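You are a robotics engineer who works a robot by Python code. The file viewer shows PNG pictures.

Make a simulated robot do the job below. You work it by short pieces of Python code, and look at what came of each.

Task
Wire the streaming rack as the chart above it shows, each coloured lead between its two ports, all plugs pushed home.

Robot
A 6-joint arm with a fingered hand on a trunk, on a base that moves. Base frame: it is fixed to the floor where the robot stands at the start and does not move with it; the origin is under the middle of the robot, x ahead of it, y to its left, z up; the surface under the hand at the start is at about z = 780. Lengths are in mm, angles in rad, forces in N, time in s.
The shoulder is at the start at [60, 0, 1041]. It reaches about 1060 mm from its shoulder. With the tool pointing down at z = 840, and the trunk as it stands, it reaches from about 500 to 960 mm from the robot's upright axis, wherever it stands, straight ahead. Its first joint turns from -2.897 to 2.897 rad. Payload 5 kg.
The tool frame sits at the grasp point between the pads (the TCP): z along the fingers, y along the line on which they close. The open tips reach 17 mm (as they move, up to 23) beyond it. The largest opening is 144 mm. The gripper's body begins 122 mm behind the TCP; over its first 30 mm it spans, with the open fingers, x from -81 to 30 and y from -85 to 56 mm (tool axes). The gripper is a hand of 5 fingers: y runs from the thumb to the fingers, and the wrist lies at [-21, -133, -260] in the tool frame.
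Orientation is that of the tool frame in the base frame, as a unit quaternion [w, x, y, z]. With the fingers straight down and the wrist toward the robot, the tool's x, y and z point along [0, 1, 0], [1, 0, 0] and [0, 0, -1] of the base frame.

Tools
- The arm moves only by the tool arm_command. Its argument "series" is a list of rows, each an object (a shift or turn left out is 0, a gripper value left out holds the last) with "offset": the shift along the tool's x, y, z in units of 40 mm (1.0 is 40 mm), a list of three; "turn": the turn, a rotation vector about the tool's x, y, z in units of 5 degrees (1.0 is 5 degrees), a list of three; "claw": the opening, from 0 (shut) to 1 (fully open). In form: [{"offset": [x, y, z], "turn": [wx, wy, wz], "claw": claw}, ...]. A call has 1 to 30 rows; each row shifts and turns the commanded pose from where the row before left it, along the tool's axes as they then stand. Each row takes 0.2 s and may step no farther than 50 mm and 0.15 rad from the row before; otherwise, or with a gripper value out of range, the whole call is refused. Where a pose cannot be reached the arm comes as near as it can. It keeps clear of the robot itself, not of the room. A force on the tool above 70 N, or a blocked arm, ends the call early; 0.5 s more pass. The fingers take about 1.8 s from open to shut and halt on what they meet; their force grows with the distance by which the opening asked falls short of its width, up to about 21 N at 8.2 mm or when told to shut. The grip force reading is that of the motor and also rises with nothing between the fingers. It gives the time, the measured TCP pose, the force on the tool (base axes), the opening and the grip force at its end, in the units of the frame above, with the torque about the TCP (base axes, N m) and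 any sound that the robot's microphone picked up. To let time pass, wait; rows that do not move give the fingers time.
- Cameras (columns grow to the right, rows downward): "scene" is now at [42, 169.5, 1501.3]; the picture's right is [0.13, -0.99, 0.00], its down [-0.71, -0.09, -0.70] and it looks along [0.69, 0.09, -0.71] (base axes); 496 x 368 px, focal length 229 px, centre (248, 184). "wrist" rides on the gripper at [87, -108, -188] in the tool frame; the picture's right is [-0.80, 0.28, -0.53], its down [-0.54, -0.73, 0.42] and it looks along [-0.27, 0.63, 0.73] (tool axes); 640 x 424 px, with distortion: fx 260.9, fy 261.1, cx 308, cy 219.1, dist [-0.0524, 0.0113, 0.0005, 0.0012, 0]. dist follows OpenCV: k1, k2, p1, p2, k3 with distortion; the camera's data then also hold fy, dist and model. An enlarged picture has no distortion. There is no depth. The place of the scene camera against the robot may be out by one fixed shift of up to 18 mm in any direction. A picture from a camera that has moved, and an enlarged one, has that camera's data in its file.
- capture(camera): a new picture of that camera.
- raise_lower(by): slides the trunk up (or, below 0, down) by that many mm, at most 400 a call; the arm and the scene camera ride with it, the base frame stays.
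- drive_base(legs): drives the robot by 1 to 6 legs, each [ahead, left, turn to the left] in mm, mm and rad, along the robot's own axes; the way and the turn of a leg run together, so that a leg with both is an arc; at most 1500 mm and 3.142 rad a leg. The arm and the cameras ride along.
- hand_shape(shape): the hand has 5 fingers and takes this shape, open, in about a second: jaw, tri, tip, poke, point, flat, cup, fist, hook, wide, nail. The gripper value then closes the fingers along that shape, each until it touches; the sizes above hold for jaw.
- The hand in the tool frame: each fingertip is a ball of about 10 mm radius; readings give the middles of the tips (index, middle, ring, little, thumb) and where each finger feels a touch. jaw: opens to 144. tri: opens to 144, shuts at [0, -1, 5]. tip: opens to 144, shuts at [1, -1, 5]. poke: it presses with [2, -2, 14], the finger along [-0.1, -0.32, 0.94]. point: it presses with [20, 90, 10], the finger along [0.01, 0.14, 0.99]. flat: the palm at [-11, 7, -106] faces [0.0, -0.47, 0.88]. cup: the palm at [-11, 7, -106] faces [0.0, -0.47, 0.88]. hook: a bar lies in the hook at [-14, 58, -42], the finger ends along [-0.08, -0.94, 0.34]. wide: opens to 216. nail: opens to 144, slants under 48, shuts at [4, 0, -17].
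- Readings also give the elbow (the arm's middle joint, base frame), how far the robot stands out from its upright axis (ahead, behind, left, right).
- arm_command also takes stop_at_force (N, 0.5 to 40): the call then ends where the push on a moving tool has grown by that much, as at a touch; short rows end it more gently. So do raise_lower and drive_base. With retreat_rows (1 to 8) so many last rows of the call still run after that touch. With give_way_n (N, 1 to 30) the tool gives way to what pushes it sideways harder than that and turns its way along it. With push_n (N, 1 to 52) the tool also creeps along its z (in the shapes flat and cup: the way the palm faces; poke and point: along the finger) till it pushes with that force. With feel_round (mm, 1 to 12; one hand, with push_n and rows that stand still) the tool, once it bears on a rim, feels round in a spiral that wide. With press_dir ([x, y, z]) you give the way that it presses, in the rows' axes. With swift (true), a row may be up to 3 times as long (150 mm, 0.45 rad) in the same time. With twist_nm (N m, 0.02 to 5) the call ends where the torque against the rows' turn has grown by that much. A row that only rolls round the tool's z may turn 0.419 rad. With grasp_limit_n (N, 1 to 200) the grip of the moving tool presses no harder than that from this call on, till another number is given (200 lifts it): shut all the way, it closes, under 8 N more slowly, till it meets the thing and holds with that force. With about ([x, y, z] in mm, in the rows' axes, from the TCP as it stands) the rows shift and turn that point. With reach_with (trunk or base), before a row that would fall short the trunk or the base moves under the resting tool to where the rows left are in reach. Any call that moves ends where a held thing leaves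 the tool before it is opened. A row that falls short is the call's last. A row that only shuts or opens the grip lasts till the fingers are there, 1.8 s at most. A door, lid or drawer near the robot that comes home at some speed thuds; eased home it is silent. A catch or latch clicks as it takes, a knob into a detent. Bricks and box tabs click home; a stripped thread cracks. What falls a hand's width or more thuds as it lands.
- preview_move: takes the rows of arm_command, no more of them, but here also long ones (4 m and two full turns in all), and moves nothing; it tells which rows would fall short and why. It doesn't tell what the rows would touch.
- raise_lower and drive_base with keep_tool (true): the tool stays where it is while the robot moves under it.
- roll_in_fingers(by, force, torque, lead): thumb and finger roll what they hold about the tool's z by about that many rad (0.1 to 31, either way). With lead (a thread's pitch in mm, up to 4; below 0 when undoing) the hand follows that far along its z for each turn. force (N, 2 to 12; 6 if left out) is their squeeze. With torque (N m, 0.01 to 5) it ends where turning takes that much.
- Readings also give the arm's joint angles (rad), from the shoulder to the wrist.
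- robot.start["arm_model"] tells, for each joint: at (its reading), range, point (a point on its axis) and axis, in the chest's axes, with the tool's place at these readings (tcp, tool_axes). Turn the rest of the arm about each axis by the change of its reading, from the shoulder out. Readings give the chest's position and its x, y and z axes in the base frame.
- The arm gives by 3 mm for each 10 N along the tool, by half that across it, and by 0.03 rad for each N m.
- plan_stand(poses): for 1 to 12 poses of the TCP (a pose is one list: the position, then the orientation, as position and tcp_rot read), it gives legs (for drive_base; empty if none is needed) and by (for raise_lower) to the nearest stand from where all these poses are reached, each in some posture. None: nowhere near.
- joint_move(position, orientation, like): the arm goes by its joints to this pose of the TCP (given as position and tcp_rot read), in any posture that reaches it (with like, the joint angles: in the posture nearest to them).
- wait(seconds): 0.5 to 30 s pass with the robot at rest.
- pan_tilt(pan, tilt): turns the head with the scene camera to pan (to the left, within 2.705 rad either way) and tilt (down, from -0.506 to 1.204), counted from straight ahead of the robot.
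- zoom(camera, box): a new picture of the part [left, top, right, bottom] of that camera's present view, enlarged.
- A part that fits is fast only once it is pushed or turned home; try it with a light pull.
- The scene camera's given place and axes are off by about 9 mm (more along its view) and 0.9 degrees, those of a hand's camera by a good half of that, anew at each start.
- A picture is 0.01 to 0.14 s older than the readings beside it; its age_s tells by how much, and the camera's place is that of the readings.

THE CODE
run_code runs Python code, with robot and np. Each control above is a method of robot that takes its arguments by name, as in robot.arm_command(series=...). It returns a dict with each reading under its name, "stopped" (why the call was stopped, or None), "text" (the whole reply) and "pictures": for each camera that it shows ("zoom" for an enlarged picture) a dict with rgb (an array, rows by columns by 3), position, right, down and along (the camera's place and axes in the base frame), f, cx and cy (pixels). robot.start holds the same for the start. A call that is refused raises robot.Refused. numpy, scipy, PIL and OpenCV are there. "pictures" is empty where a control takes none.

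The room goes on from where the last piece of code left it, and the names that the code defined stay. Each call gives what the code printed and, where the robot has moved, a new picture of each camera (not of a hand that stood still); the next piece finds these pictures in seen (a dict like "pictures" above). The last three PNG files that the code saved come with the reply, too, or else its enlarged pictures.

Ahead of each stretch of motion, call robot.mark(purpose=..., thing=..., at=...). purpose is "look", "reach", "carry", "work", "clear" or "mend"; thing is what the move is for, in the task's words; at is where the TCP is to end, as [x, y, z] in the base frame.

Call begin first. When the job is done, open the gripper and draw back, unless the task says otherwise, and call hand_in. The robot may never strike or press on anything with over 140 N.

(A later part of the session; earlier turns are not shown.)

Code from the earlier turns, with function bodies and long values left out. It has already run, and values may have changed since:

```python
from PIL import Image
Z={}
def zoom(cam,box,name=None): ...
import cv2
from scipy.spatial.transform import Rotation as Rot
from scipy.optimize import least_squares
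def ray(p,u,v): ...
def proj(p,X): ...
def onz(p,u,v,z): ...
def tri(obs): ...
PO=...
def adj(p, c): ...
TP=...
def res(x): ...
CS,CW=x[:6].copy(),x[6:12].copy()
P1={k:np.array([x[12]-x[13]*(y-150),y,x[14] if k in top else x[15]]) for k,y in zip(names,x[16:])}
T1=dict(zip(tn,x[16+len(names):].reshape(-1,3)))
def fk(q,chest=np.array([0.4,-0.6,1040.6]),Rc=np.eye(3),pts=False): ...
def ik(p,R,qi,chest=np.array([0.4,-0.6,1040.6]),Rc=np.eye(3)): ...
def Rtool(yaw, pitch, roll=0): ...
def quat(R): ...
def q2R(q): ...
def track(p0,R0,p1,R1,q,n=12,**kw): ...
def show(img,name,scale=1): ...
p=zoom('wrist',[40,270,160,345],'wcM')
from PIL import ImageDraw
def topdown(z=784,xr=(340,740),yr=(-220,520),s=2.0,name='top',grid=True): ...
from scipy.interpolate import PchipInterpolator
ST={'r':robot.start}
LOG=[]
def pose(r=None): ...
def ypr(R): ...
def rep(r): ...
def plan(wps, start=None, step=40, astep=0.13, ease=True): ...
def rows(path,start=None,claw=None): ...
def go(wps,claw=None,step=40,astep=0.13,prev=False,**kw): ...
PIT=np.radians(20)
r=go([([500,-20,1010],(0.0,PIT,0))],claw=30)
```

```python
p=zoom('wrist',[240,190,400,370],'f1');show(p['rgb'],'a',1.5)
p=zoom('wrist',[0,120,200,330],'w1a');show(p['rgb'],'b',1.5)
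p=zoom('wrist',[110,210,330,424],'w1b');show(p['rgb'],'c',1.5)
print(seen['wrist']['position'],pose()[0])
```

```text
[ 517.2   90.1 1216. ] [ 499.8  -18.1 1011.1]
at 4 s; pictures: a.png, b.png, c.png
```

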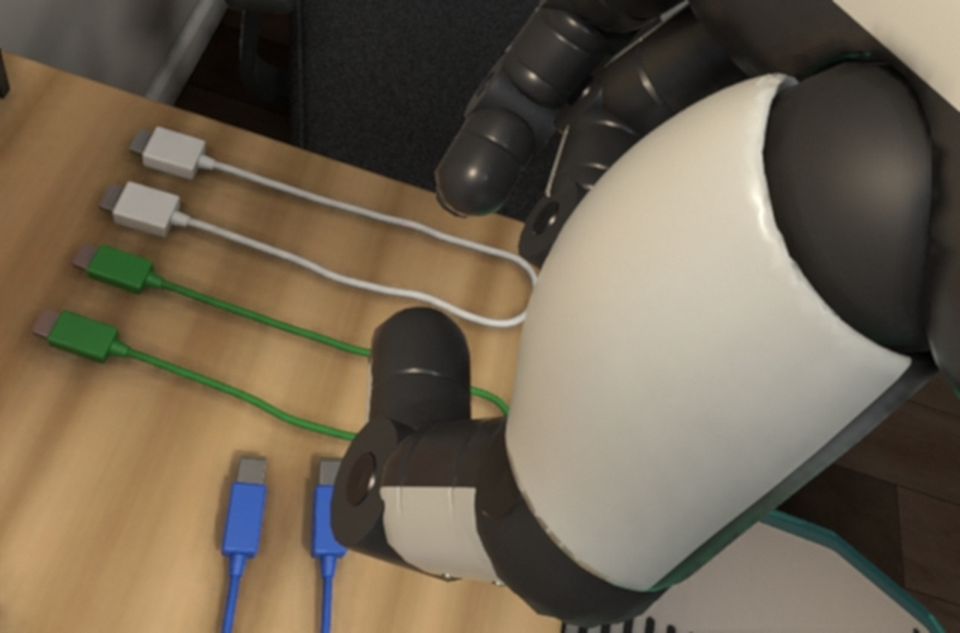

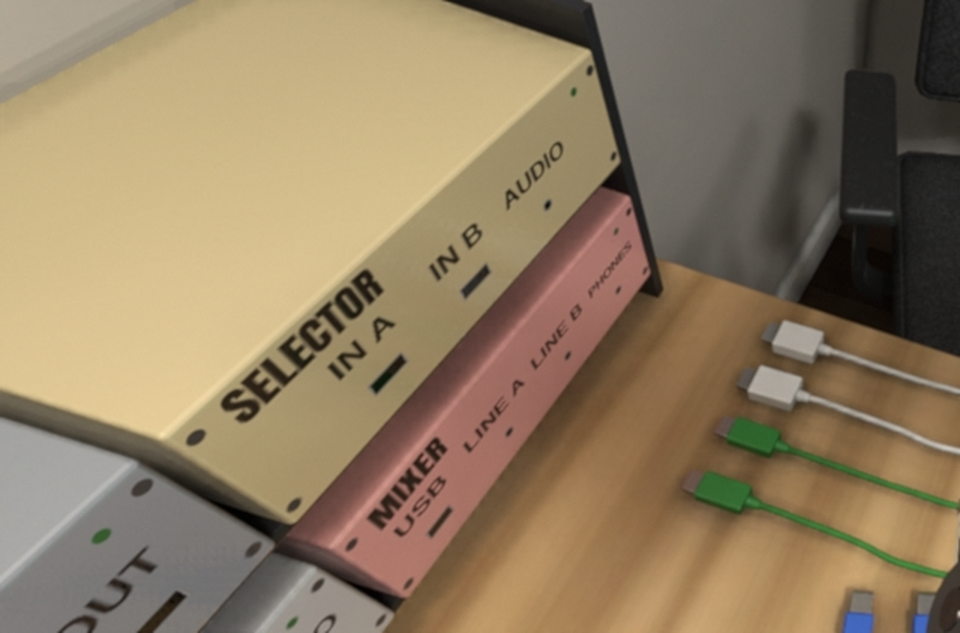

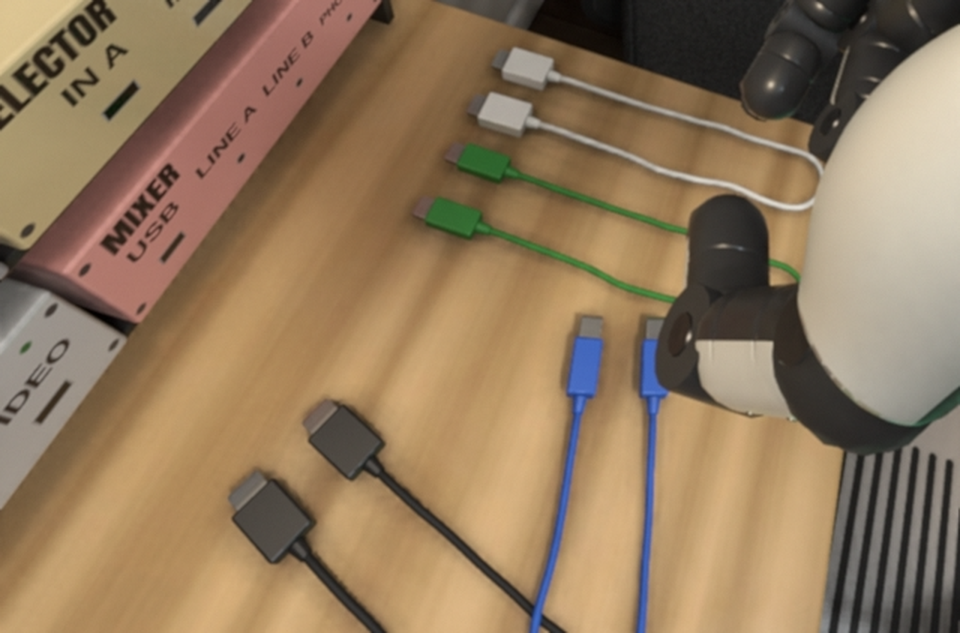

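```python
RK=dict(x0=712.52,yaw=0.054)
def pan(s,z,d=0.,rk=None):
    rk=rk or RK;c,sn=np.cos(rk['yaw']),np.sin(rk['yaw'])
    s=np.asarray(s,float);z=np.asarray(z,float)+0*s
    return np.stack([rk['x0']-sn*s+c*d,150+c*s+sn*d,z],-1)
def topan(X):
    c,sn=np.cos(RK['yaw']),np.sin(RK['yaw']);v=np.asarray(X)-[RK['x0'],150,0]
    return np.array([-sn*v[0]+c*v[1],v[2],c*v[0]+sn*v[1]])
def cal(p): return adj(p,CW if np.linalg.norm(np.array(p['position'])[2]-1501)>100 or p['position'][0]>200 else CS)
def onpan(p,u,v,dd=0.):
    o,d=ray(p,u,v);n=np.array([np.cos(RK['yaw']),np.sin(RK['yaw']),0]);return o+d*((pan(0,0,dd)-o)@n)/(d@n)
FT={k:topan(P1[k])[:2] for k in P1}
scr={'L':[(33,94.5),(344,113),(46,160.5),(343,178),(55.5,208),(345,226),(66.5,264),(344,282)],
'M':[(82,114),(401,133),(81.5,179),(388,197),(81.5,226.5),(375,245.5),(81,283),(365,300)],
'R':[(121,116),(448,135.5),(105,181),(417,200),(94,228.5),(396,247.5),(82,285),(371,303.5)]}
for k in scr:
    for i,(u,v) in enumerate(scr[k]):
        FT['s%s%d'%(k,i)]=topan(onpan(cal(Z[k]),u,v))[:2]
print({k:np.round(v,1).tolist() for k,v in FT.items() if k[0]=='s' and k[1] in 'LMR'})
def rect(p,s0,z0,w,h,sc=8,dd=0.):
    jj,ii=np.meshgrid(np.arange(int(w*sc)),np.arange(int(h*sc)))
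    S=s0+w/2-(jj+.5)/sc;Zz=z0+h/2-(ii+.5)/sc
    m=proj(cal(p),pan(S.ravel(),Zz.ravel(),dd)).reshape(*S.shape,2).astype(np.float32)
    H,W=p['rgb'].shape[:2];ok=(m[...,0]>1)&(m[...,0]<W-2)&(m[...,1]>1)&(m[...,1]<H-2)
    return cv2.remap(p['rgb'],m[...,0],m[...,1],cv2.INTER_CUBIC),S,Zz,ok
KIND={k:('lan' if k in('con_lan','rt_a','rt_b','rt_c','pc_lan') else 'hdmi' if k in('con_vid','cap_in','cap_out','pc_vid','sel_a','sel_b') else 'usb' if k in('con_usb','cap_usb','pc_a','pc_b','mx_usb') else 'aud' if k in PO else 'scr') for k in FT}
SZ=dict(lan=(12.5,9),hdmi=(15,5.5),usb=(13,5.5),aud=(4.3,4.3),scr=(5,5))
def find(p,k,mx=5.):
    w,h=SZ[KIND[k]];s0,z0=FT[k]
    im,S,Zz,ok=rect(p,s0,z0,w+2*mx+4,h+2*mx+4)
    g=cv2.GaussianBlur(im.astype(np.float32).mean(2),(0,0),1.5)
    if ok.mean()<0.999: return None
    bg=np.percentile(g,70);c=(abs(S-s0)<mx)&(abs(Zz-z0)<mx);lo=np.percentile(g[c],2)
    if bg-lo<0.25*bg: return None
    n,lab,st,ce=cv2.connectedComponentsWithStats((g<(bg+lo)/2).astype(np.uint8))
    best=None
    for i in range(1,n):
        m=lab==i;ww,hh=st[i,2]/8,st[i,3]/8;s,z=S[m].mean(),Zz[m].mean()
        if abs(ww-w)<2.2 and abs(hh-h)<2.2 and st[i,4]/64>0.68*ww*hh and abs(s-s0)<mx and abs(z-z0)<mx:
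            if best is None or np.hypot(s-s0,z-z0)<best[0]: best=(np.hypot(s-s0,z-z0),s,z,ww,hh)
    return None if best is None else best[1:]
OBS=[]  # view id, picture(no rgb), feature, uv
def lite(p): return {a:b for a,b in p.items() if a!='rgb'}
def addobs(vid,p,keys=None,mx=5.,vb=False):
    got=[]
    for k in keys or FT:
        if any(o[0]==vid and o[2]==k for o in OBS): continue
        X=pan(*FT[k])
        if (X-p['position'])@p['along']<50: continue
        f=find(p,k,mx)
        if f is None: continue
        OBS.append((vid,lite(p),k,proj(cal(p),pan(f[0],f[1]))[0]));got.append(k)
        if vb: print(vid,k,np.array(f[:2])-FT[k],f[2:])
    return got
for k in 'LMR': addobs('s0',Z[k],vb=(k=='M'))
for k in ['wL','wM','wR']: print(addobs('w0',Z[k]))
def zoomat(cam,X,mag=6):
    b=cal(seen[cam]) if cam not in CUR else cal(CUR[cam]);u,v=proj(b,X)[0];W,H=(640,424) if cam=='wrist' else (496,368)
    w,h=W/mag,H/mag;u0=min(max(u-w/2,0),W-w);v0=min(max(v-h/2,0),H-h)
    return zoom(cam,[int(round(u0)),int(round(v0)),int(round(u0+w)),int(round(v0+h))])
CUR={}
def fresh():
    for c in('wrist','scene'): CUR[c]=robot.capture(camera=c)['pictures'][c]
def survey(vid,mx=5.,mag=4,vb=False,keys=None):
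    fresh();b=cal(CUR['wrist']);got=[];done=set()
    for k in keys or FT:
        X=pan(*FT[k]);dv=X-b['position'];dv/=np.linalg.norm(dv)
        if k in done or dv@b['along']<0.55: continue
        u,v=proj(b,X)[0]
        if not(6<u<634 and 6<v<418): continue
        p=zoomat('wrist',X,mag)
        ks=[j for j in keys or FT if j not in done and (j==k or np.all(abs(proj(cal(p),pan(*FT[j]))[0]-[320,211])<[250,150]))]
        done|=set(ks);got+=addobs(vid,p,ks,mx,vb)
    return got
print(survey('w1',mx=7,vb=True))
show(CUR['wrist']['rgb'],'a')
```

```text
{'sL0': [320.6, 973.4], 'sL1': [128.4, 973.1], 'sL2': [320.9, 920.3], 'sL3': [129.2, 920.8], 'sL4': [321.0, 879.2], 'sL5': [128.0, 879.2], 'sL6': [321.3, 827.1], 'sL7': [128.9, 826.9], 'sM0': [112.3, 973.5], 'sM1': [-80.3, 973.2], 'sM2': [112.1, 921.3], 'sM3': [-81.1, 921.8], 'sM4': [111.7, 880.2], 'sM5': [-79.7, 879.5], 'sM6': [111.5, 827.5], 'sM7': [-81.1, 828.7], 'sR0': [-96.3, 973.4], 'sR1': [-289.2, 973.0], 'sR2': [-96.0, 921.0], 'sR3': [-288.4, 920.9], 'sR4': [-96.2, 879.7], 'sR5': [-288.9, 879.5], 'sR6': [-97.3, 826.9], 'sR7': [-289.4, 827.0]}
s0 cap_usb [0.44 0.33] (np.float64(13.125), np.float64(5.75))
s0 cap_aud [0.2  0.38] (np.float64(4.375), np.float64(4.125))
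s0 cap_out [0.25 0.33] (np.float64(15.125), np.float64(5.625))
s0 pc_a [0.23 0.2 ] (np.float64(13.5), np.float64(5.875))
s0 pc_b [0.31 0.21] (np.float64(13.375), np.float64(5.875))
s0 pc_vid [0.41 0.23] (np.float64(15.375), np.float64(6.0))
s0 mx_usb [0.39 0.23] (np.float64(13.375), np.float64(5.75))
s0 sM1 [0.47 0.61] (np.float64(5.125), np.float64(5.125))
s0 sM3 [ 1.16 -0.48] (np.float64(4.25), np.float64(4.375))
s0 sM5 [-0.26  0.49] (np.float64(5.0), np.float64(4.75))
s0 sM7 [ 1.05 -1.1 ] (np.float64(4.625), np.float64(4.375))
s0 sR0 [0.4  0.53] (np.float64(5.125), np.float64(4.875))
s0 sR2 [0.1  0.35] (np.float64(5.25), np.float64(5.125))
s0 sR4 [0.34 0.34] (np.float64(5.125), np.float64(5.25))
s0 sR6 [1.32 0.63] (np.float64(5.0), np.float64(5.125))
['con_lan', 'con_usb', 'con_vid', 'rt_a', 'rt_b', 'rt_c', 'cap_in', 'cap_usb', 'sL1', 'sL2', 'sL3', 'sL4', 'sL5', 'sL6', 'sL7', 'sM0', 'sM2', 'sM4']
['cap_aud', 'cap_out', 'pc_lan', 'pc_a', 'pc_b', 'pc_vid', 'sel_a', 'sM1', 'sM3', 'sM5', 'sM6', 'sM7', 'sR0', 'sR2', 'sR4']
['sel_b', 'sel_aud', 'mx_usb', 'mx_a', 'mx_b', 'mx_ph', 'sR1', 'sR3', 'sR5', 'sR6', 'sR7']
w1 sM3 [-2.75  6.52] (np.float64(4.5), np.float64(4.375))
w1 sel_a [-1.69  6.87] (np.float64(14.625), np.float64(5.5))
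w1 sel_b [-0.43  6.92] (np.float64(14.875), np.float64(5.625))
w1 sR1 [3.01 6.52] (np.float64(4.5), np.float64(4.5))
['sM3', 'sel_a', 'sel_b', 'sR1']
at 4 s; pictures: a.png
```

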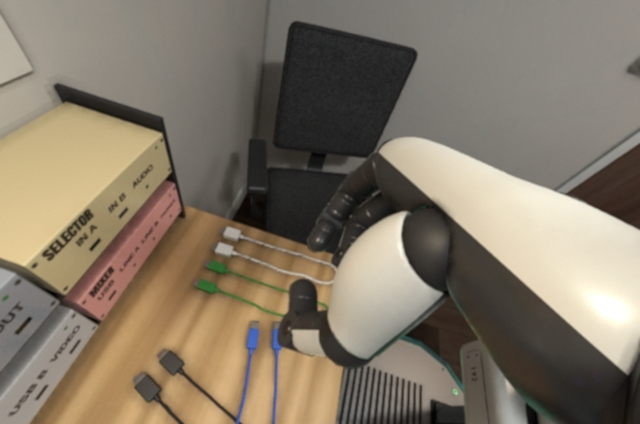

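```python
FREE=[] # vid,pic,name,uv,sigma(px)
for k,o in TP.items():
    for a,u,v in o: FREE.append(('w0' if a[0]=='w' else 's0',lite(Z[a]),k,np.array([u,v],float),2.5))
for k,(u,v) in dict(k1=(273,518),k2=(346,437),g1=(455,214),g2=(485,160),w1=(506,111),w2=(528,66),b1=(586,362)).items():
    FREE.append(('w1',lite(Z['w1b']),k,np.array([u,v])/1.5,2.))
FP=dict(T1);VN={}
EXTRA=[]
def bundle(vb=True):
    global CS,CW
    ks=list(FT);vs=sorted({o[0] for o in OBS+FREE if o[0][0]=='w'});fs=list(FP)
    rowsof={k:int(np.argmin(abs(FT[k][1]-FT['sel_a'][1]-np.array([0,-93.7,41.3,-11,-52.5,-104.7])))) for k in ks}
    def un(x):
        i=14;F=dict(zip(ks,x[i:i+2*len(ks)].reshape(-1,2)));i+=2*len(ks)
        V=dict(zip(vs,x[i:i+6*len(vs)].reshape(-1,6)));i+=6*len(vs)
        return x[:6],x[6:12],dict(x0=x[12],yaw=x[13]),F,V,dict(zip(fs,x[i:].reshape(-1,3)))
    grp={}
    for o in OBS: grp.setdefault((o[0],o[1]['f'],o[1]['cx'],o[1]['cy']),[]).append(o)
    def f(x,det=False):
        cs,cw,rk,F,V,Q=un(x);r=[];D=[]
        for key,os in grp.items():
            c=adj(os[0][1],cs if key[0][0]=='s' else cw+V[key[0]])
            S=np.array([F[o[2]] for o in os]);e=proj(c,pan(S[:,0],S[:,1],rk=rk))-np.array([o[3] for o in os])
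            r.append(e.ravel()/(0.3 if key[0][0]=='s' else max(0.35,c['f']/2000)))
            if det: D+=[(o[0],o[2],ee) for o,ee in zip(os,e)]
        for vid,p,k,uv,sg in FREE:
            e=proj(adj(p,cs if vid[0]=='s' else cw+V[vid]),Q[k])[0]-uv;r.append(e/sg)
            if det: D.append((vid,k,e/sg))
        if det: return D
        for j in range(6):
            zz=np.array([F[k][1] for k in ks if rowsof[k]==j]);r.append((zz-zz.mean())/0.1)
        r.append(np.array([(F[k][0]-FT[k][0])/30 for k in ks]))
        zz=np.array([Q[k][2] for k in T1]);r.append((zz-zz.mean())/1.5);r.append([(zz.mean()-791)/8])
        r+=[cs[:3]/0.012,cs[3:]/11,cw[:3]/0.007,cw[3:]/4]
        for v in vs: r+=[V[v][:3]/0.001,V[v][3:]/0.4]
        for g in EXTRA: r.append(g(cs,cw,rk,F,Q))
        return np.concatenate(r)
    x=np.r_[CS,CW,RK['x0'],RK['yaw'],np.concatenate([FT[k] for k in ks]),np.concatenate([VN.get(v,np.zeros(6)) for v in vs]),np.concatenate([FP[k] for k in fs])]
    s=least_squares(f,x,loss='soft_l1',f_scale=2,x_scale='jac',max_nfev=25)
    cs,cw,rk,F,V,Q=un(s.x);CS,CW=cs.copy(),cw.copy();RK.update(rk);FT.update(F);VN.update(V);FP.update(Q)
    cov=np.linalg.pinv(s.jac.T@s.jac);sd=np.sqrt(np.diag(cov))
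    with np.printoptions(precision=4):
        print('cost',round(s.cost,1),len(s.fun),'CS',CS,'\nCW',CW,'sd',sd[6:12],'\n',RK,sd[12],'rows',FT['sel_a'][1],FT['rt_a'][1])
        if vb:
            for v in vs: print(v,V[v])
            print([(a,b,np.round(e,1).tolist()) for a,b,e in f(s.x,True) if np.linalg.norm(e)>2])
bundle();print(survey('w1',mx=5,vb=True));bundle()
print({k:np.round(v,1).tolist() for k,v in FP.items()})
```

```text
cost 15.4 395 CS [ -0.0066   0.0038  -0.0087  -7.172   -1.0942 -17.7921] 
CW [-0.0023 -0.0048  0.0067  4.9323  2.1677  1.0603] sd [0.0028 0.003  0.0045 1.5328 1.6443 3.1756] 
 {'x0': np.float64(717.4732107307271), 'yaw': np.float64(0.05090024926201234)} 1.895008231899342 rows 927.6134457330224 832.1133950435501
w0 [ 0.      0.0001 -0.     -0.01    0.0294  0.1333]
w1 [-0.0001 -0.0002  0.0001  0.052  -0.0084 -0.1224]
[]
w1 cap_out [-0.19 -0.2 ] (np.float64(15.375), np.float64(5.375))
w1 pc_vid [-0.34 -0.17] (np.float64(15.5), np.float64(5.75))
w1 mx_usb [-0.23 -0.32] (np.float64(13.375), np.float64(5.625))
w1 sM5 [-0.19  0.  ] (np.float64(5.125), np.float64(5.0))
w1 sM7 [-0.3   0.05] (np.float64(5.125), np.float64(4.875))
w1 sR2 [-0.07 -0.06] (np.float64(5.125), np.float64(4.875))
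w1 sR4 [-0.17 -0.04] (np.float64(5.125), np.float64(4.875))
w1 sR6 [-0.28  0.04] (np.float64(5.0), np.float64(4.75))
w1 pc_b [-0.41 -0.14] (np.float64(13.5), np.float64(5.75))
w1 mx_a [-0.34 -0.26] (np.float64(4.5), np.float64(4.125))
w1 mx_b [-0.38 -0.28] (np.float64(4.625), np.float64(4.375))
w1 sR0 [ 0.02 -0.05] (np.float64(5.125), np.float64(5.0))
w1 sel_aud [-0.13 -0.22] (np.float64(4.375), np.float64(4.0))
w1 mx_ph [-0.37 -0.22] (np.float64(4.375), np.float64(4.0))
w1 sR3 [ 0.   -0.12] (np.float64(4.75), np.float64(4.5))
w1 sR5 [-0.12 -0.09] (np.float64(4.75), np.float64(4.375))
w1 sR7 [-0.3  -0.13] (np.float64(4.625), np.float64(4.5))
w1 sM1 [-0.01 -0.08] (np.float64(5.125), np.float64(5.0))
['cap_out', 'pc_vid', 'mx_usb', 'sM5', 'sM7', 'sR2', 'sR4', 'sR6', 'pc_b', 'mx_a', 'mx_b', 'sR0', 'sel_aud', 'mx_ph', 'sR3', 'sR5', 'sR7', 'sM1']
cost 16.8 431 CS [ -0.0077   0.0052  -0.0072  -8.1297  -2.1973 -17.4854] 
CW [-0.0039 -0.0045  0.0076  4.8963  1.6799  1.5067] sd [0.002  0.0024 0.0043 1.3423 1.4874 3.1582] 
 {'x0': np.float64(718.272223784679), 'yaw': np.float64(0.04894549862143742)} 1.6416616426760606 rows 926.8289074370874 831.1371635443388
w0 [-0.0001  0.0003  0.0003 -0.0042  0.0325  0.1189]
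w1 [-0.     -0.0004 -0.0002  0.0461 -0.016  -0.1037]
[]
{'y1': [585.3, 402.3, 786.2], 'y2': [582.5, 360.4, 786.3], 'r1': [592.0, 336.6, 785.7], 'r2': [605.2, 297.7, 785.3], 'o1': [578.5, 242.3, 785.6], 'o2': [540.3, 232.1, 785.7], 'p1': [502.7, 243.1, 785.6], 'p2': [465.7, 240.6, 785.3], 'k1': [630.9, 102.0, 785.9], 'k2': [620.4, 65.3, 785.8], 'b1': [528.3, -1.9, 785.6], 'b2': [492.3, -13.0, 785.5], 'g1': [629.9, -50.2, 785.8], 'g2': [630.7, -87.2, 785.7], 'w1': [635.5, -122.0, 785.8], 'w2': [638.1, -159.0, 785.7]}
at 4 s; pictures: 053_zoom.png, 054_zoom.png, 055_zoom.png
```

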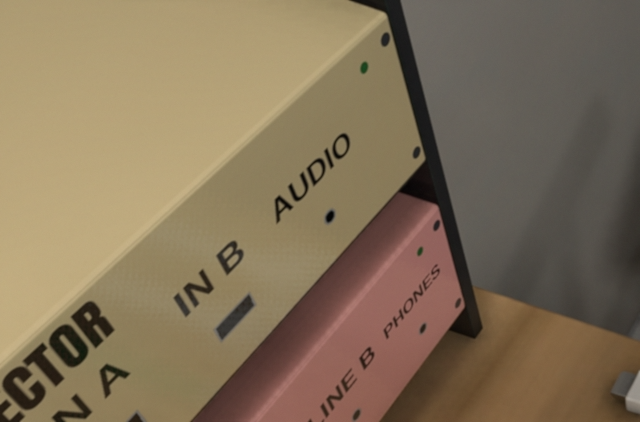

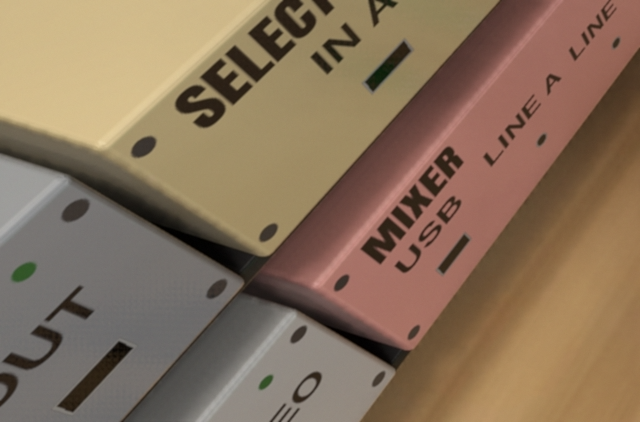

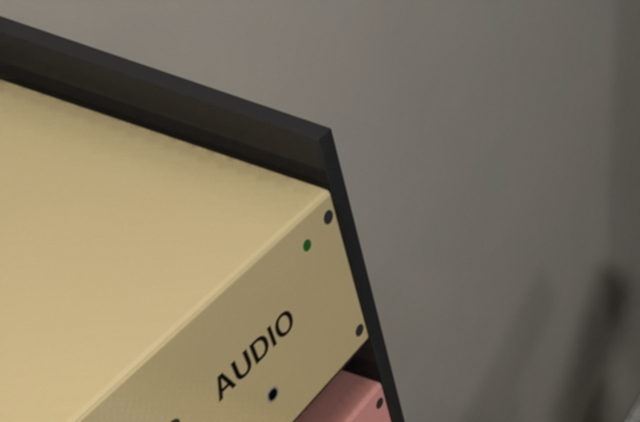

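```python
G=np.array([3.3,-0.5,-17.])
def wp(g,yaw,pit=None,roll=0.):
    pit=PIT if pit is None else pit
    return (np.array(g,float)-Rtool(yaw,pit,roll)@G,(yaw,pit,roll))
def gpos(r=None):
    p,R=pose(r);return p+R@G
def dirv(yaw): return np.array([np.cos(yaw),np.sin(yaw),0.])
g=FP['b2']-dirv(-1.235)*3;g[2]=835
w=[wp(g,-1.235)]
go(w,prev=True)
r=go(w,claw=27);print(r['joint angles'],r['fingertips'],r['elbow'])
fresh();p=zoomat('wrist',FP['b2'],3.5);Z['w2a']=p;show(p['rgb'],'a',1.5)
```

```text
11 every row is in reach
fingertips at the last pose, as now bent (base frame): [[466.0, -19.0, 833.0], [484.0, 22.0, 876.0], [480.0, 46.0, 880.0], [476.0, 65.0, 882.0], [514.0, -1.0, 835.0]]
t 7.6 p [489.1 -13.4 817.1] yaw -1.228 pitch 19.7 roll -0.5 F [0.0, -0.3, -0.5] open 26.3 grip 0.2 stop None
   > joints allow a turn about the tool's z of: [0.349, -2.269]
[-0.25, 0.557, 0.0, 1.808, -0.866, 1.737, 2.789] [[1.7, 24.3, -15.1], [-12.2, -6.9, -66.5], [-35.2, -10.2, -78.0], [-50.4, -10.9, -88.3], [3.2, -24.5, -17.8]] [273.3, 54.1, 1320.2]
at 8 s; pictures: scene, wrist, a.png
```

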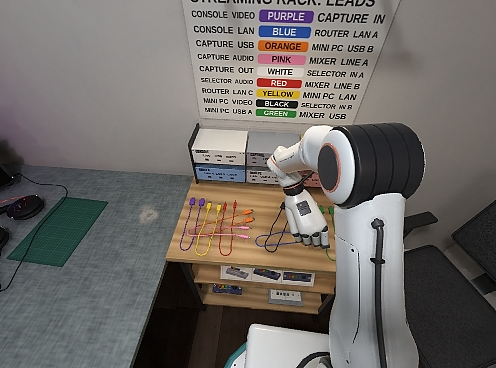

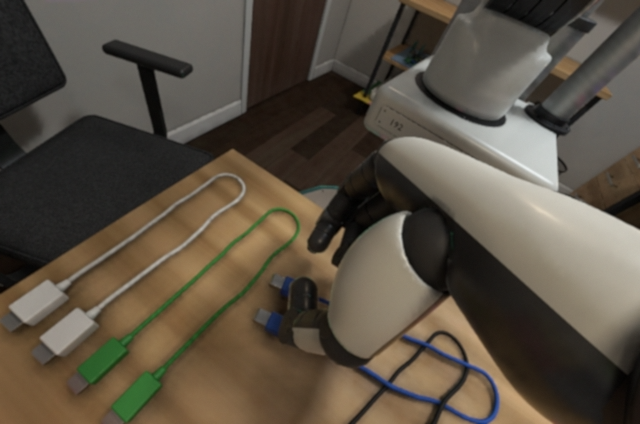

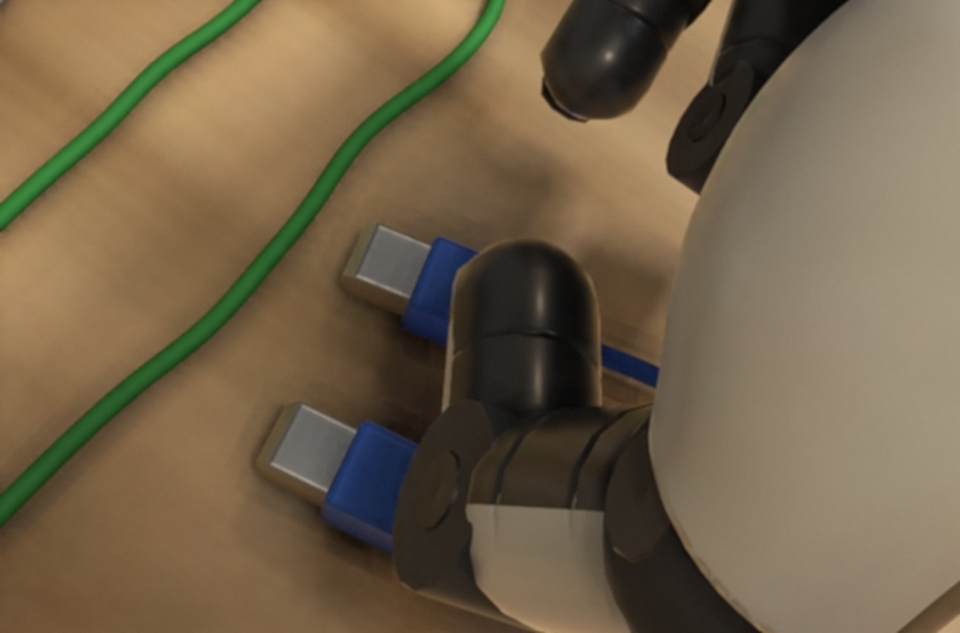

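```python
p=zoomat('wrist',(FP['b2']+FP['b1'])/2+dirv(-1.235)*14,6);Z['w2b']=p;show(p['rgb'],'a',1.5)
p=zoomat('wrist',FP['g2']-[0,0,4],6);Z['w2g']=p;show(p['rgb'],'b',1.5)
p=zoomat('wrist',FP['w1']-[0,0,4],6);Z['w2w']=p;show(p['rgb'],'c',1.5)
```

```text
at 8 s; pictures: a.png, b.png, c.png
```

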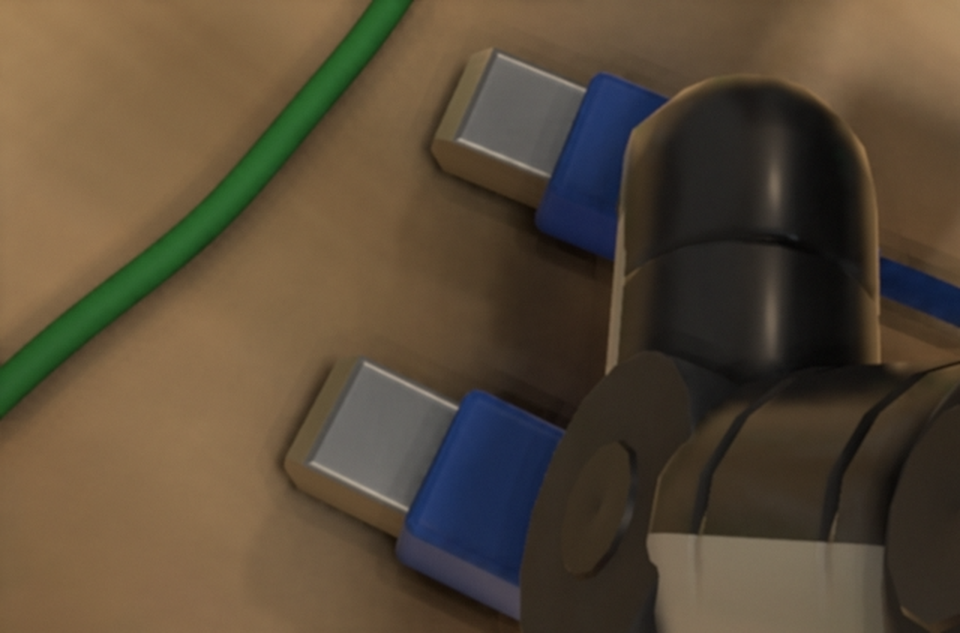

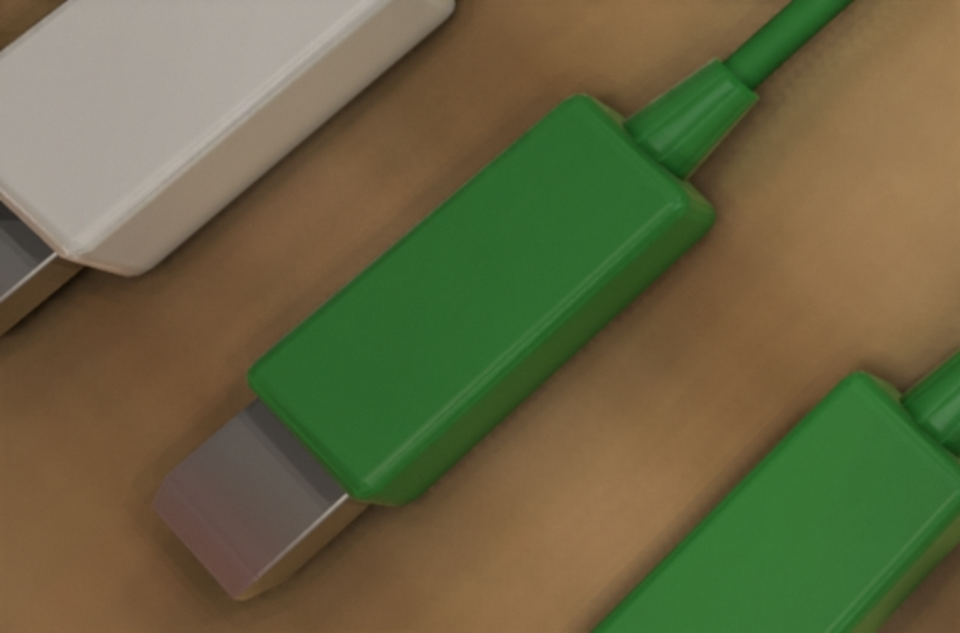

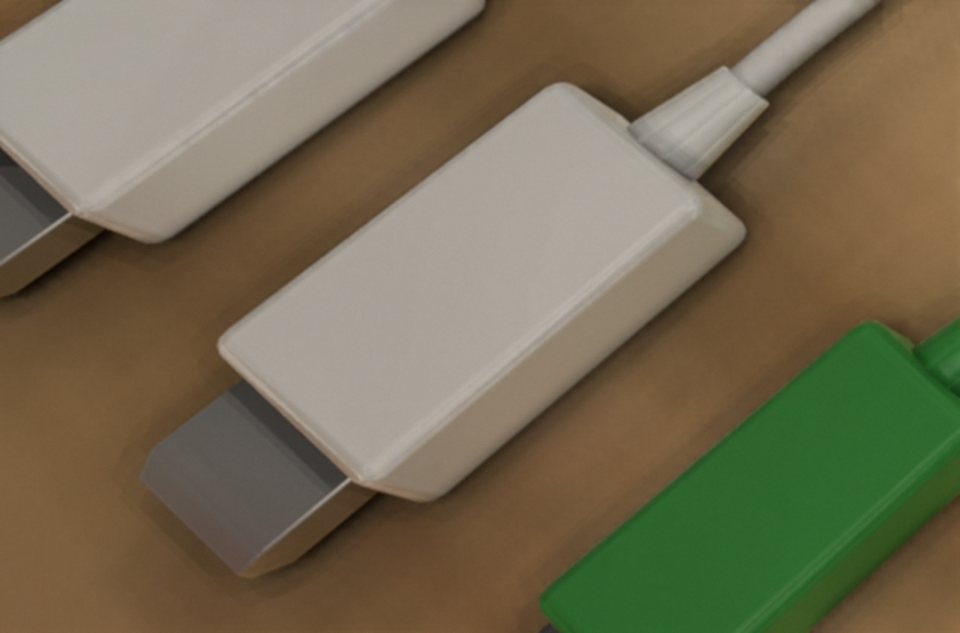

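```python
def inter(a,b,c,d):
    H=lambda p:np.r_[p,1.];x=np.cross(np.cross(H(a),H(b)),np.cross(H(c),H(d)));return x[:2]/x[2]
D=lambda *a:(np.array(a,float)+0.5)/1.5-0.5
cg=dict(fr=D(245,379),fl=D(358,502),rr=D(580,92),rl=D(690,195),bfl=D(403,508),brl=D(719,216),s0=D(347,493),s1=D(250,577),s2=D(170,472),t1=D(232,597),t2=D(152,503))
cw_=dict(fr=D(215,347),fl=D(366,484),rr=D(558,79),rl=D(704,204),bfl=D(432,505),brl=D(750,235),s0=D(352,480),s1=D(258,556),s2=D(160,445),t1=D(238,573),t2=D(141,475))
FREE.append(('w2',lite(Z['w2g']),'g2',inter(cg['fr'],cg['rl'],cg['fl'],cg['rr']),2.5))
FREE.append(('w2',lite(Z['w2w']),'w1',inter(cw_['fr'],cw_['rl'],cw_['fl'],cw_['rr']),2.5))
bundle();print({k:np.round(v,1).tolist() for k,v in FP.items()})
for nm,c,pp,sh in [('g2',cg,Z['w2g'],4.5),('w1',cw_,Z['w2w'],4.5)]:
    def f(x):
        X0,Y0,yaw,L,W,H,sw,sl,ch,cy=x;Rz=Rot.from_euler('z',yaw).as_matrix()
        M=dict(fr=(0,-W/2,H/2),fl=(0,W/2,H/2),rr=(-L,-W/2,H/2),rl=(-L,W/2,H/2),bfl=(0,W/2,-H/2),brl=(-L,W/2,-H/2),s1=(sl-ch,sw/2,sh/2),s2=(sl-ch,-sw/2,sh/2),t1=(sl,sw/2-cy,sh/2-cy),t2=(sl,-sw/2+cy,sh/2-cy))
        o=np.array([X0,Y0,FP[nm][2]-H/2])
        return np.concatenate([proj(cal(pp),o+Rz@np.array(M[k]))[0]-c[k] for k in M])
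    s=least_squares(f,[FP[nm][0]+15,FP[nm][1],0,30,18,10,12,12,2,1]);print(nm,s.x,np.abs(s.fun).max())
zt=FP['b2'][2]
for n,(u,v),dz in [('b2 fr',(598,71),0),('b2 fl',(543,205),0),('s tr',(496,53),-2),('s tl',(458,140),-2),('s bl',(548,176),-2),('s br',(584,88),-2),('b1 fr',(472,388),0),('b1 fl',(405,528),0),('b1 s tr',(364,361),-2),('b1 s tl',(309,463),-2),('b1 s bl',(407,511),-2)]:
    print(n,onz(cal(Z['w2b']),*D(u,v),zt+dz))
for n,(u,v) in dict(fr=(577,336),fl=(603,338),rr=(567,391),rl=(596,393),tip1=(583,316),tip2=(602,317)).items(): print(n,onz(cal(Z['w1b']),*D(u,v),zt))
```

```text
cost 17.9 441 CS [ -0.0085   0.0047  -0.0079  -7.7881  -3.74   -18.6609] 
CW [-0.0038 -0.0047  0.0067  5.7965  1.0495 -0.1567] sd [0.002  0.0024 0.0041 1.0843 1.2963 2.4483] 
 {'x0': np.float64(717.1352900782626), 'yaw': np.float64(0.049883205314632945)} 1.3747289726419611 rows 929.2026948826109 833.5946167272594
w0 [-0.0002  0.0001  0.0003 -0.1072  0.0672  0.105 ]
w1 [ 0.0003 -0.0002 -0.0001  0.136  -0.1916 -0.0703]
w2 [-0.0002 -0.     -0.0002  0.0192  0.1315 -0.0356]
[]
{'y1': [584.0, 401.8, 789.0], 'y2': [581.2, 359.9, 789.2], 'r1': [590.7, 336.2, 788.5], 'r2': [603.9, 297.4, 788.2], 'o1': [577.4, 242.1, 788.5], 'o2': [539.2, 231.9, 788.6], 'p1': [501.7, 242.9, 788.5], 'p2': [464.8, 240.3, 788.2], 'k1': [629.8, 102.1, 788.8], 'k2': [619.3, 65.4, 788.7], 'b1': [527.5, -1.7, 788.5], 'b2': [491.5, -12.8, 788.4], 'g1': [628.9, -49.8, 788.7], 'g2': [629.5, -86.6, 788.7], 'w1': [634.0, -122.0, 789.2], 'w2': [637.2, -158.4, 788.6]}
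g2 [643.27 -86.36   0.03  27.56  14.74   8.3   11.53   9.04   1.75   0.49] 4.28369638619597
w1 [ 647.42 -121.28    0.08   27.5    19.37   10.52   13.83    9.15    1.81    0.61] 3.5315120680651546
b2 fr [486.93 -27.75 788.4 ]
b2 fl [502.61 -22.57 788.4 ]
s tr [492.   -37.83 786.4 ]
s tl [502.36 -34.33 786.4 ]
s bl [499.01 -24.49 786.4 ]
s br [488.61 -27.96 786.4 ]
b1 fr [521.8  -15.82 788.4 ]
b1 fl [535.93 -12.05 788.4 ]
b1 s tr [526.16 -26.03 786.4 ]
b1 s tl [536.85 -23.4  786.4 ]
b1 s bl [534.14 -13.14 786.4 ]
fr [537.12 -13.27 788.4 ]
fl [523.63 -17.   788.4 ]
rr [530.79  13.26 788.4 ]
rl [516.37   9.33 788.4 ]
tip1 [538.36 -23.94 788.4 ]
tip2 [528.45 -26.98 788.4 ]
at 8 s; pictures: none, as the robot has not moved
```

```python
front=np.array([495,-25,0.]);yaw=-1.24
g=front-17.5*dirv(yaw)
r=go([wp(g+[0,0,800],yaw)],step=20)
p=zoomat('wrist',gpos(),4) if not fresh() else None;show(p['rgb'],'a',1.5)
r=go([wp(g+[0,0,783],yaw)],step=2,stop_at_force=2.5);print(gpos(),r['fingertips'])
fresh();p=zoomat('wrist',gpos(),4);show(p['rgb'],'b',1.5)
```

```text
t 8.6 p [492.9 -10.  783.1] yaw -1.241 pitch 20.3 roll 0.3 F [0.6, -0.3, 6.1] open 26.6 grip 0.1 stop None
   > touch: [-, -, -, -, [0.1, -31.3, -10.0]]
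   > joints allow a turn about the tool's z of: [0.175, -2.269]
t 9.7 p [490.4 -11.1 785.1] yaw -1.243 pitch 20.1 roll 0.6 F [-0.5, 0.5, 3.7] open 26.1 grip 0.0 stop stopped in row 3: the force on the tool changed by as much as was asked; the commanded pose now lies on the row's line, as far along as the tool got
   > touch: [-, -, -, -, [-1.8, -33.0, -9.1]]
   > joints allow a turn about the tool's z of: [0.175, -2.269]
   > stopped in row 3: the force on the tool changed by as much as was asked; the commanded pose now lies on the row's line, as far along as the tool got
[489.81  -8.41 802.2 ] [[1.7, 24.3, -15.1], [-12.2, -6.9, -66.5], [-35.2, -10.2, -78.0], [-50.4, -10.9, -88.3], [3.2, -26.3, -16.4]]
at 10 s; pictures: scene, wrist, a.png, b.png
```

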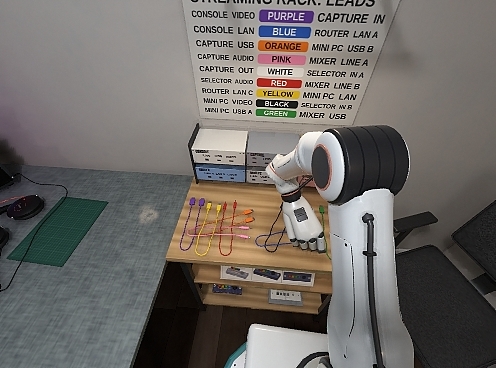

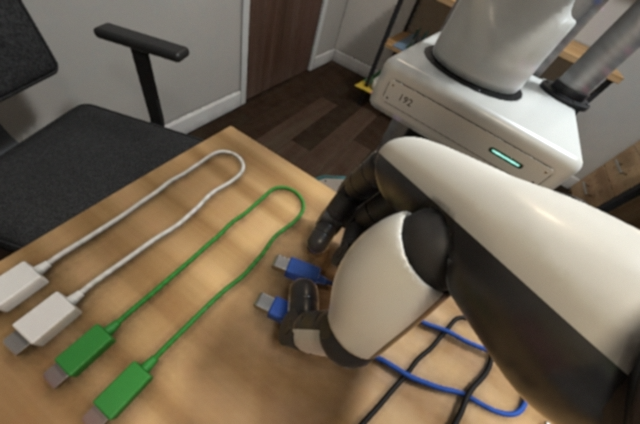

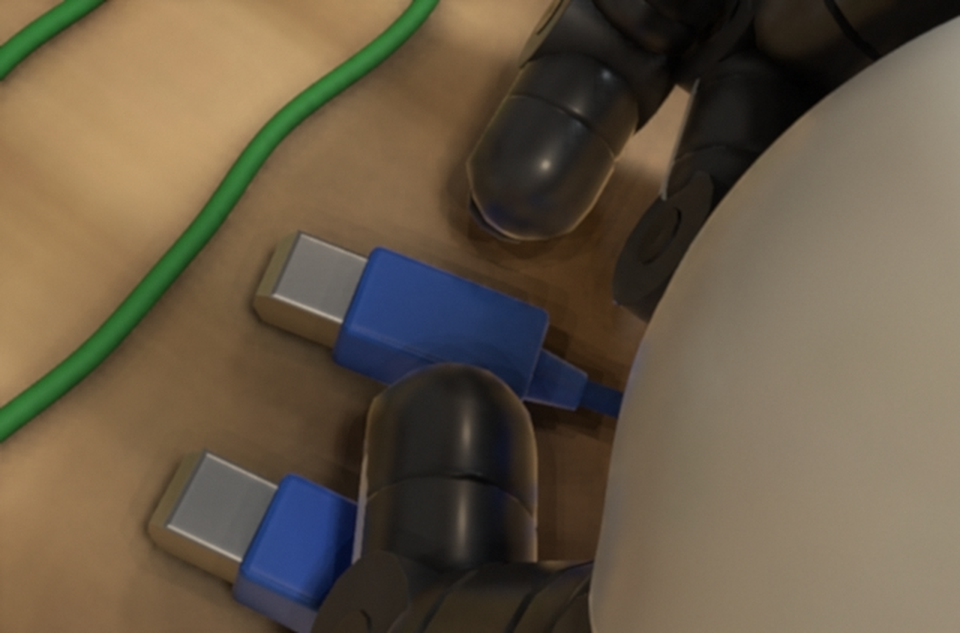

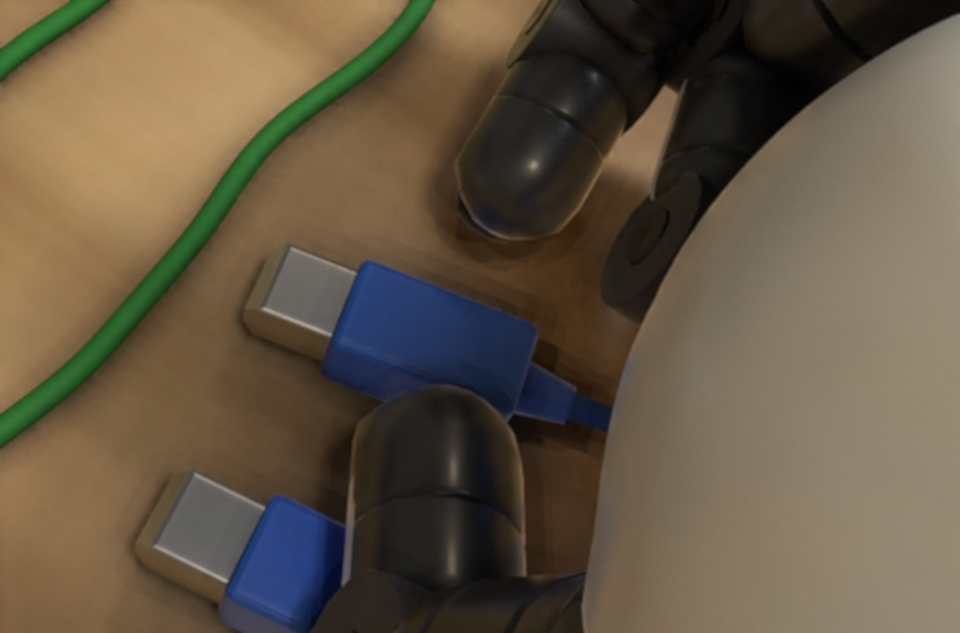

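```python
def totool(X,r=None):
    p,R=pose(r);return R.T@(np.asarray(X)-p)
def fromtool(x,r=None):
    p,R=pose(r);return p+np.asarray(x)@R.T
def ontoolx(pic,u,v,x,r=None):
    o,d=ray(cal(pic),u,v);p,R=pose(r);o=R.T@(o-p);d=R.T@d;return o+d*(x-o[0])/d[0]
p=zoomat('wrist',fromtool([3,-15,-20]),2.5);Z['w3f']=p
im=Image.fromarray(p['rgb']).resize((1280,844),Image.LANCZOS);d=ImageDraw.Draw(im)
for c in [(1.9,23.9,-15.5),(3.1,-25,-17.4)]:
    X=fromtool(c);uv=(proj(cal(p),X)[0]+.5)*2;rr=10*p['f']*2/np.linalg.norm(X-cal(p)['position'])
    d.ellipse([uv[0]-rr,uv[1]-rr,uv[0]+rr,uv[1]+rr],outline=(255,255,0))
for a in (30,45,60):
    X=fromtool([[3.1,-25,-17.4],[3.1,-25-30*np.sin(np.radians(a)),-17.4-30*np.cos(np.radians(a))]]);d.line(((proj(cal(p),X)+.5)*2).ravel().tolist(),fill=(0,255,255))
im.save('a.png')
p=zoomat('scene',gpos()+[0,0,40],6);show(p['rgb'],'b',2)
print(totool(cal(CUR['wrist'])['position']))
```

```text
[  82.27 -106.75 -190.46]
at 10 s; pictures: a.png, b.png
```

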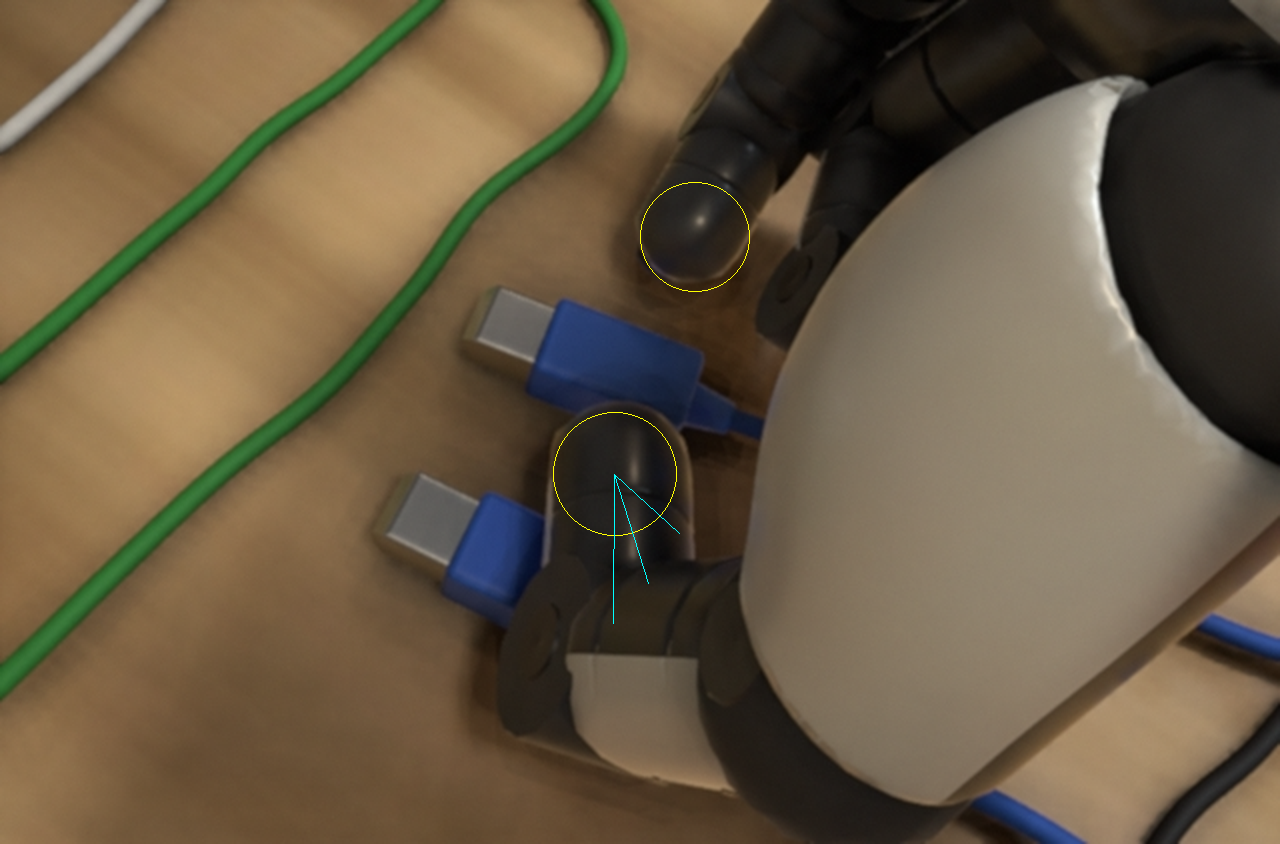

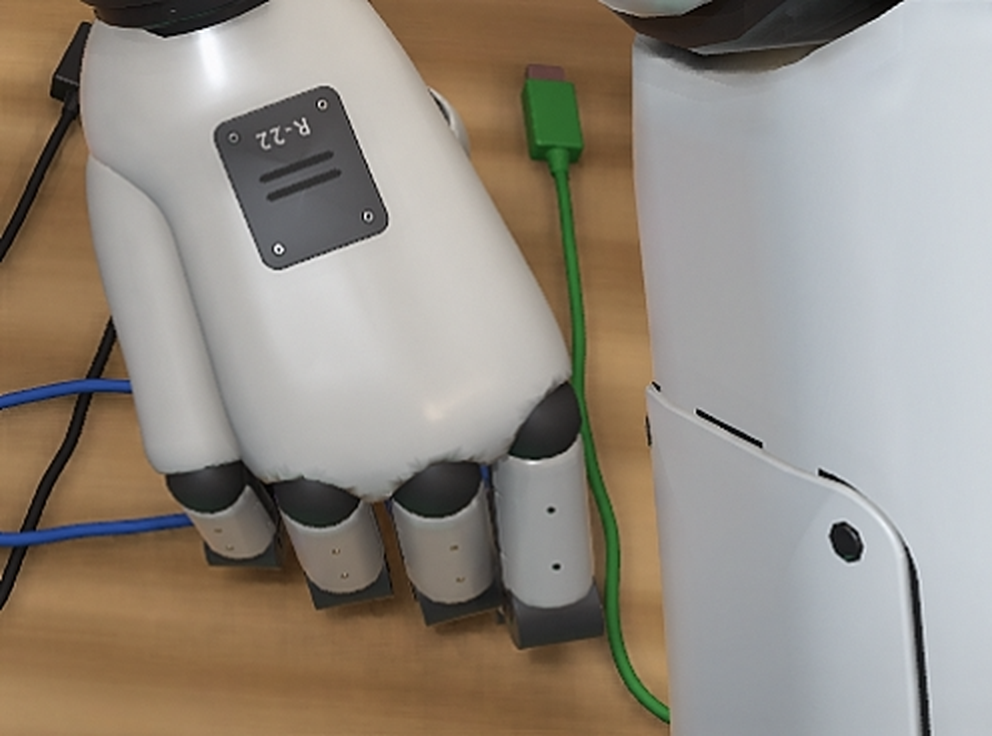

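```python
robot.mark(purpose='mend',thing='blue lead, first plug',at=[491,-9,818])
G=np.array([1.,-1.,5.])
r=go([wp(g+[0,0,813],yaw)],step=25)
r=rep(robot.hand_shape(shape='tip'));print(r['fingertips'])
r=rep(robot.arm_command(series=[{'claw':22/144}]));print(r['fingertips'])
fresh()
p=zoomat('wrist',fromtool([3,-10,0]),2.5);Z['w4f']=p
im=Image.fromarray(p['rgb']).resize((1280,844),Image.LANCZOS);d=ImageDraw.Draw(im)
ft=np.array(r['fingertips'])
for c in [ft[0],ft[4]]:
    X=fromtool(c);uv=(proj(cal(p),X)[0]+.5)*2;rr=10*p['f']*2/np.linalg.norm(X-cal(p)['position'])
    d.ellipse([uv[0]-rr,uv[1]-rr,uv[0]+rr,uv[1]+rr],outline=(255,255,0))
for a in (0,15,30,45,60):
    for c,sg in((ft[4],-1),(ft[0],1)):
        X=fromtool([c,c+[0,sg*30*np.sin(np.radians(a)),-30*np.cos(np.radians(a))]]);d.line(((proj(cal(p),X)+.5)*2).ravel().tolist(),fill=(0,255,255))
im.save('a.png')
```

```text
t 10.6 p [489.3  -5.6 816.7] yaw -1.238 pitch 19.6 roll -0.6 F [0.8, -1.2, 0.1] open 27.1 grip 0.2 stop None
   > joints allow a turn about the tool's z of: [0.349, -2.269]
t 11.5 p [489.2  -5.8 816.3] yaw -1.238 pitch 19.8 roll -0.6 F [0.6, 0.4, 0.5] open 132.4 grip 0.0 stop None
[[-0.3, 79.0, 3.8], [-10.9, -4.9, -66.9], [-35.2, -10.2, -78.0], [-50.4, -10.9, -88.3], [1.1, -81.0, 3.2]]
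t 14.3 p [489.2  -5.8 816.3] yaw -1.238 pitch 19.8 roll -0.6 F [0.3, 0.5, -0.4] open 23.8 grip 6.8 stop None
   > mean force: [0.0, -0.04, -0.04]
   > joints allow a turn about the tool's z of: [0.349, -2.269]
[[1.6, 13.1, 3.4], [-11.8, -5.0, -69.4], [-34.8, -10.1, -81.5], [-51.6, -11.0, -90.1], [1.4, -17.9, 2.0]]
at 14 s; pictures: scene, wrist, a.png
```

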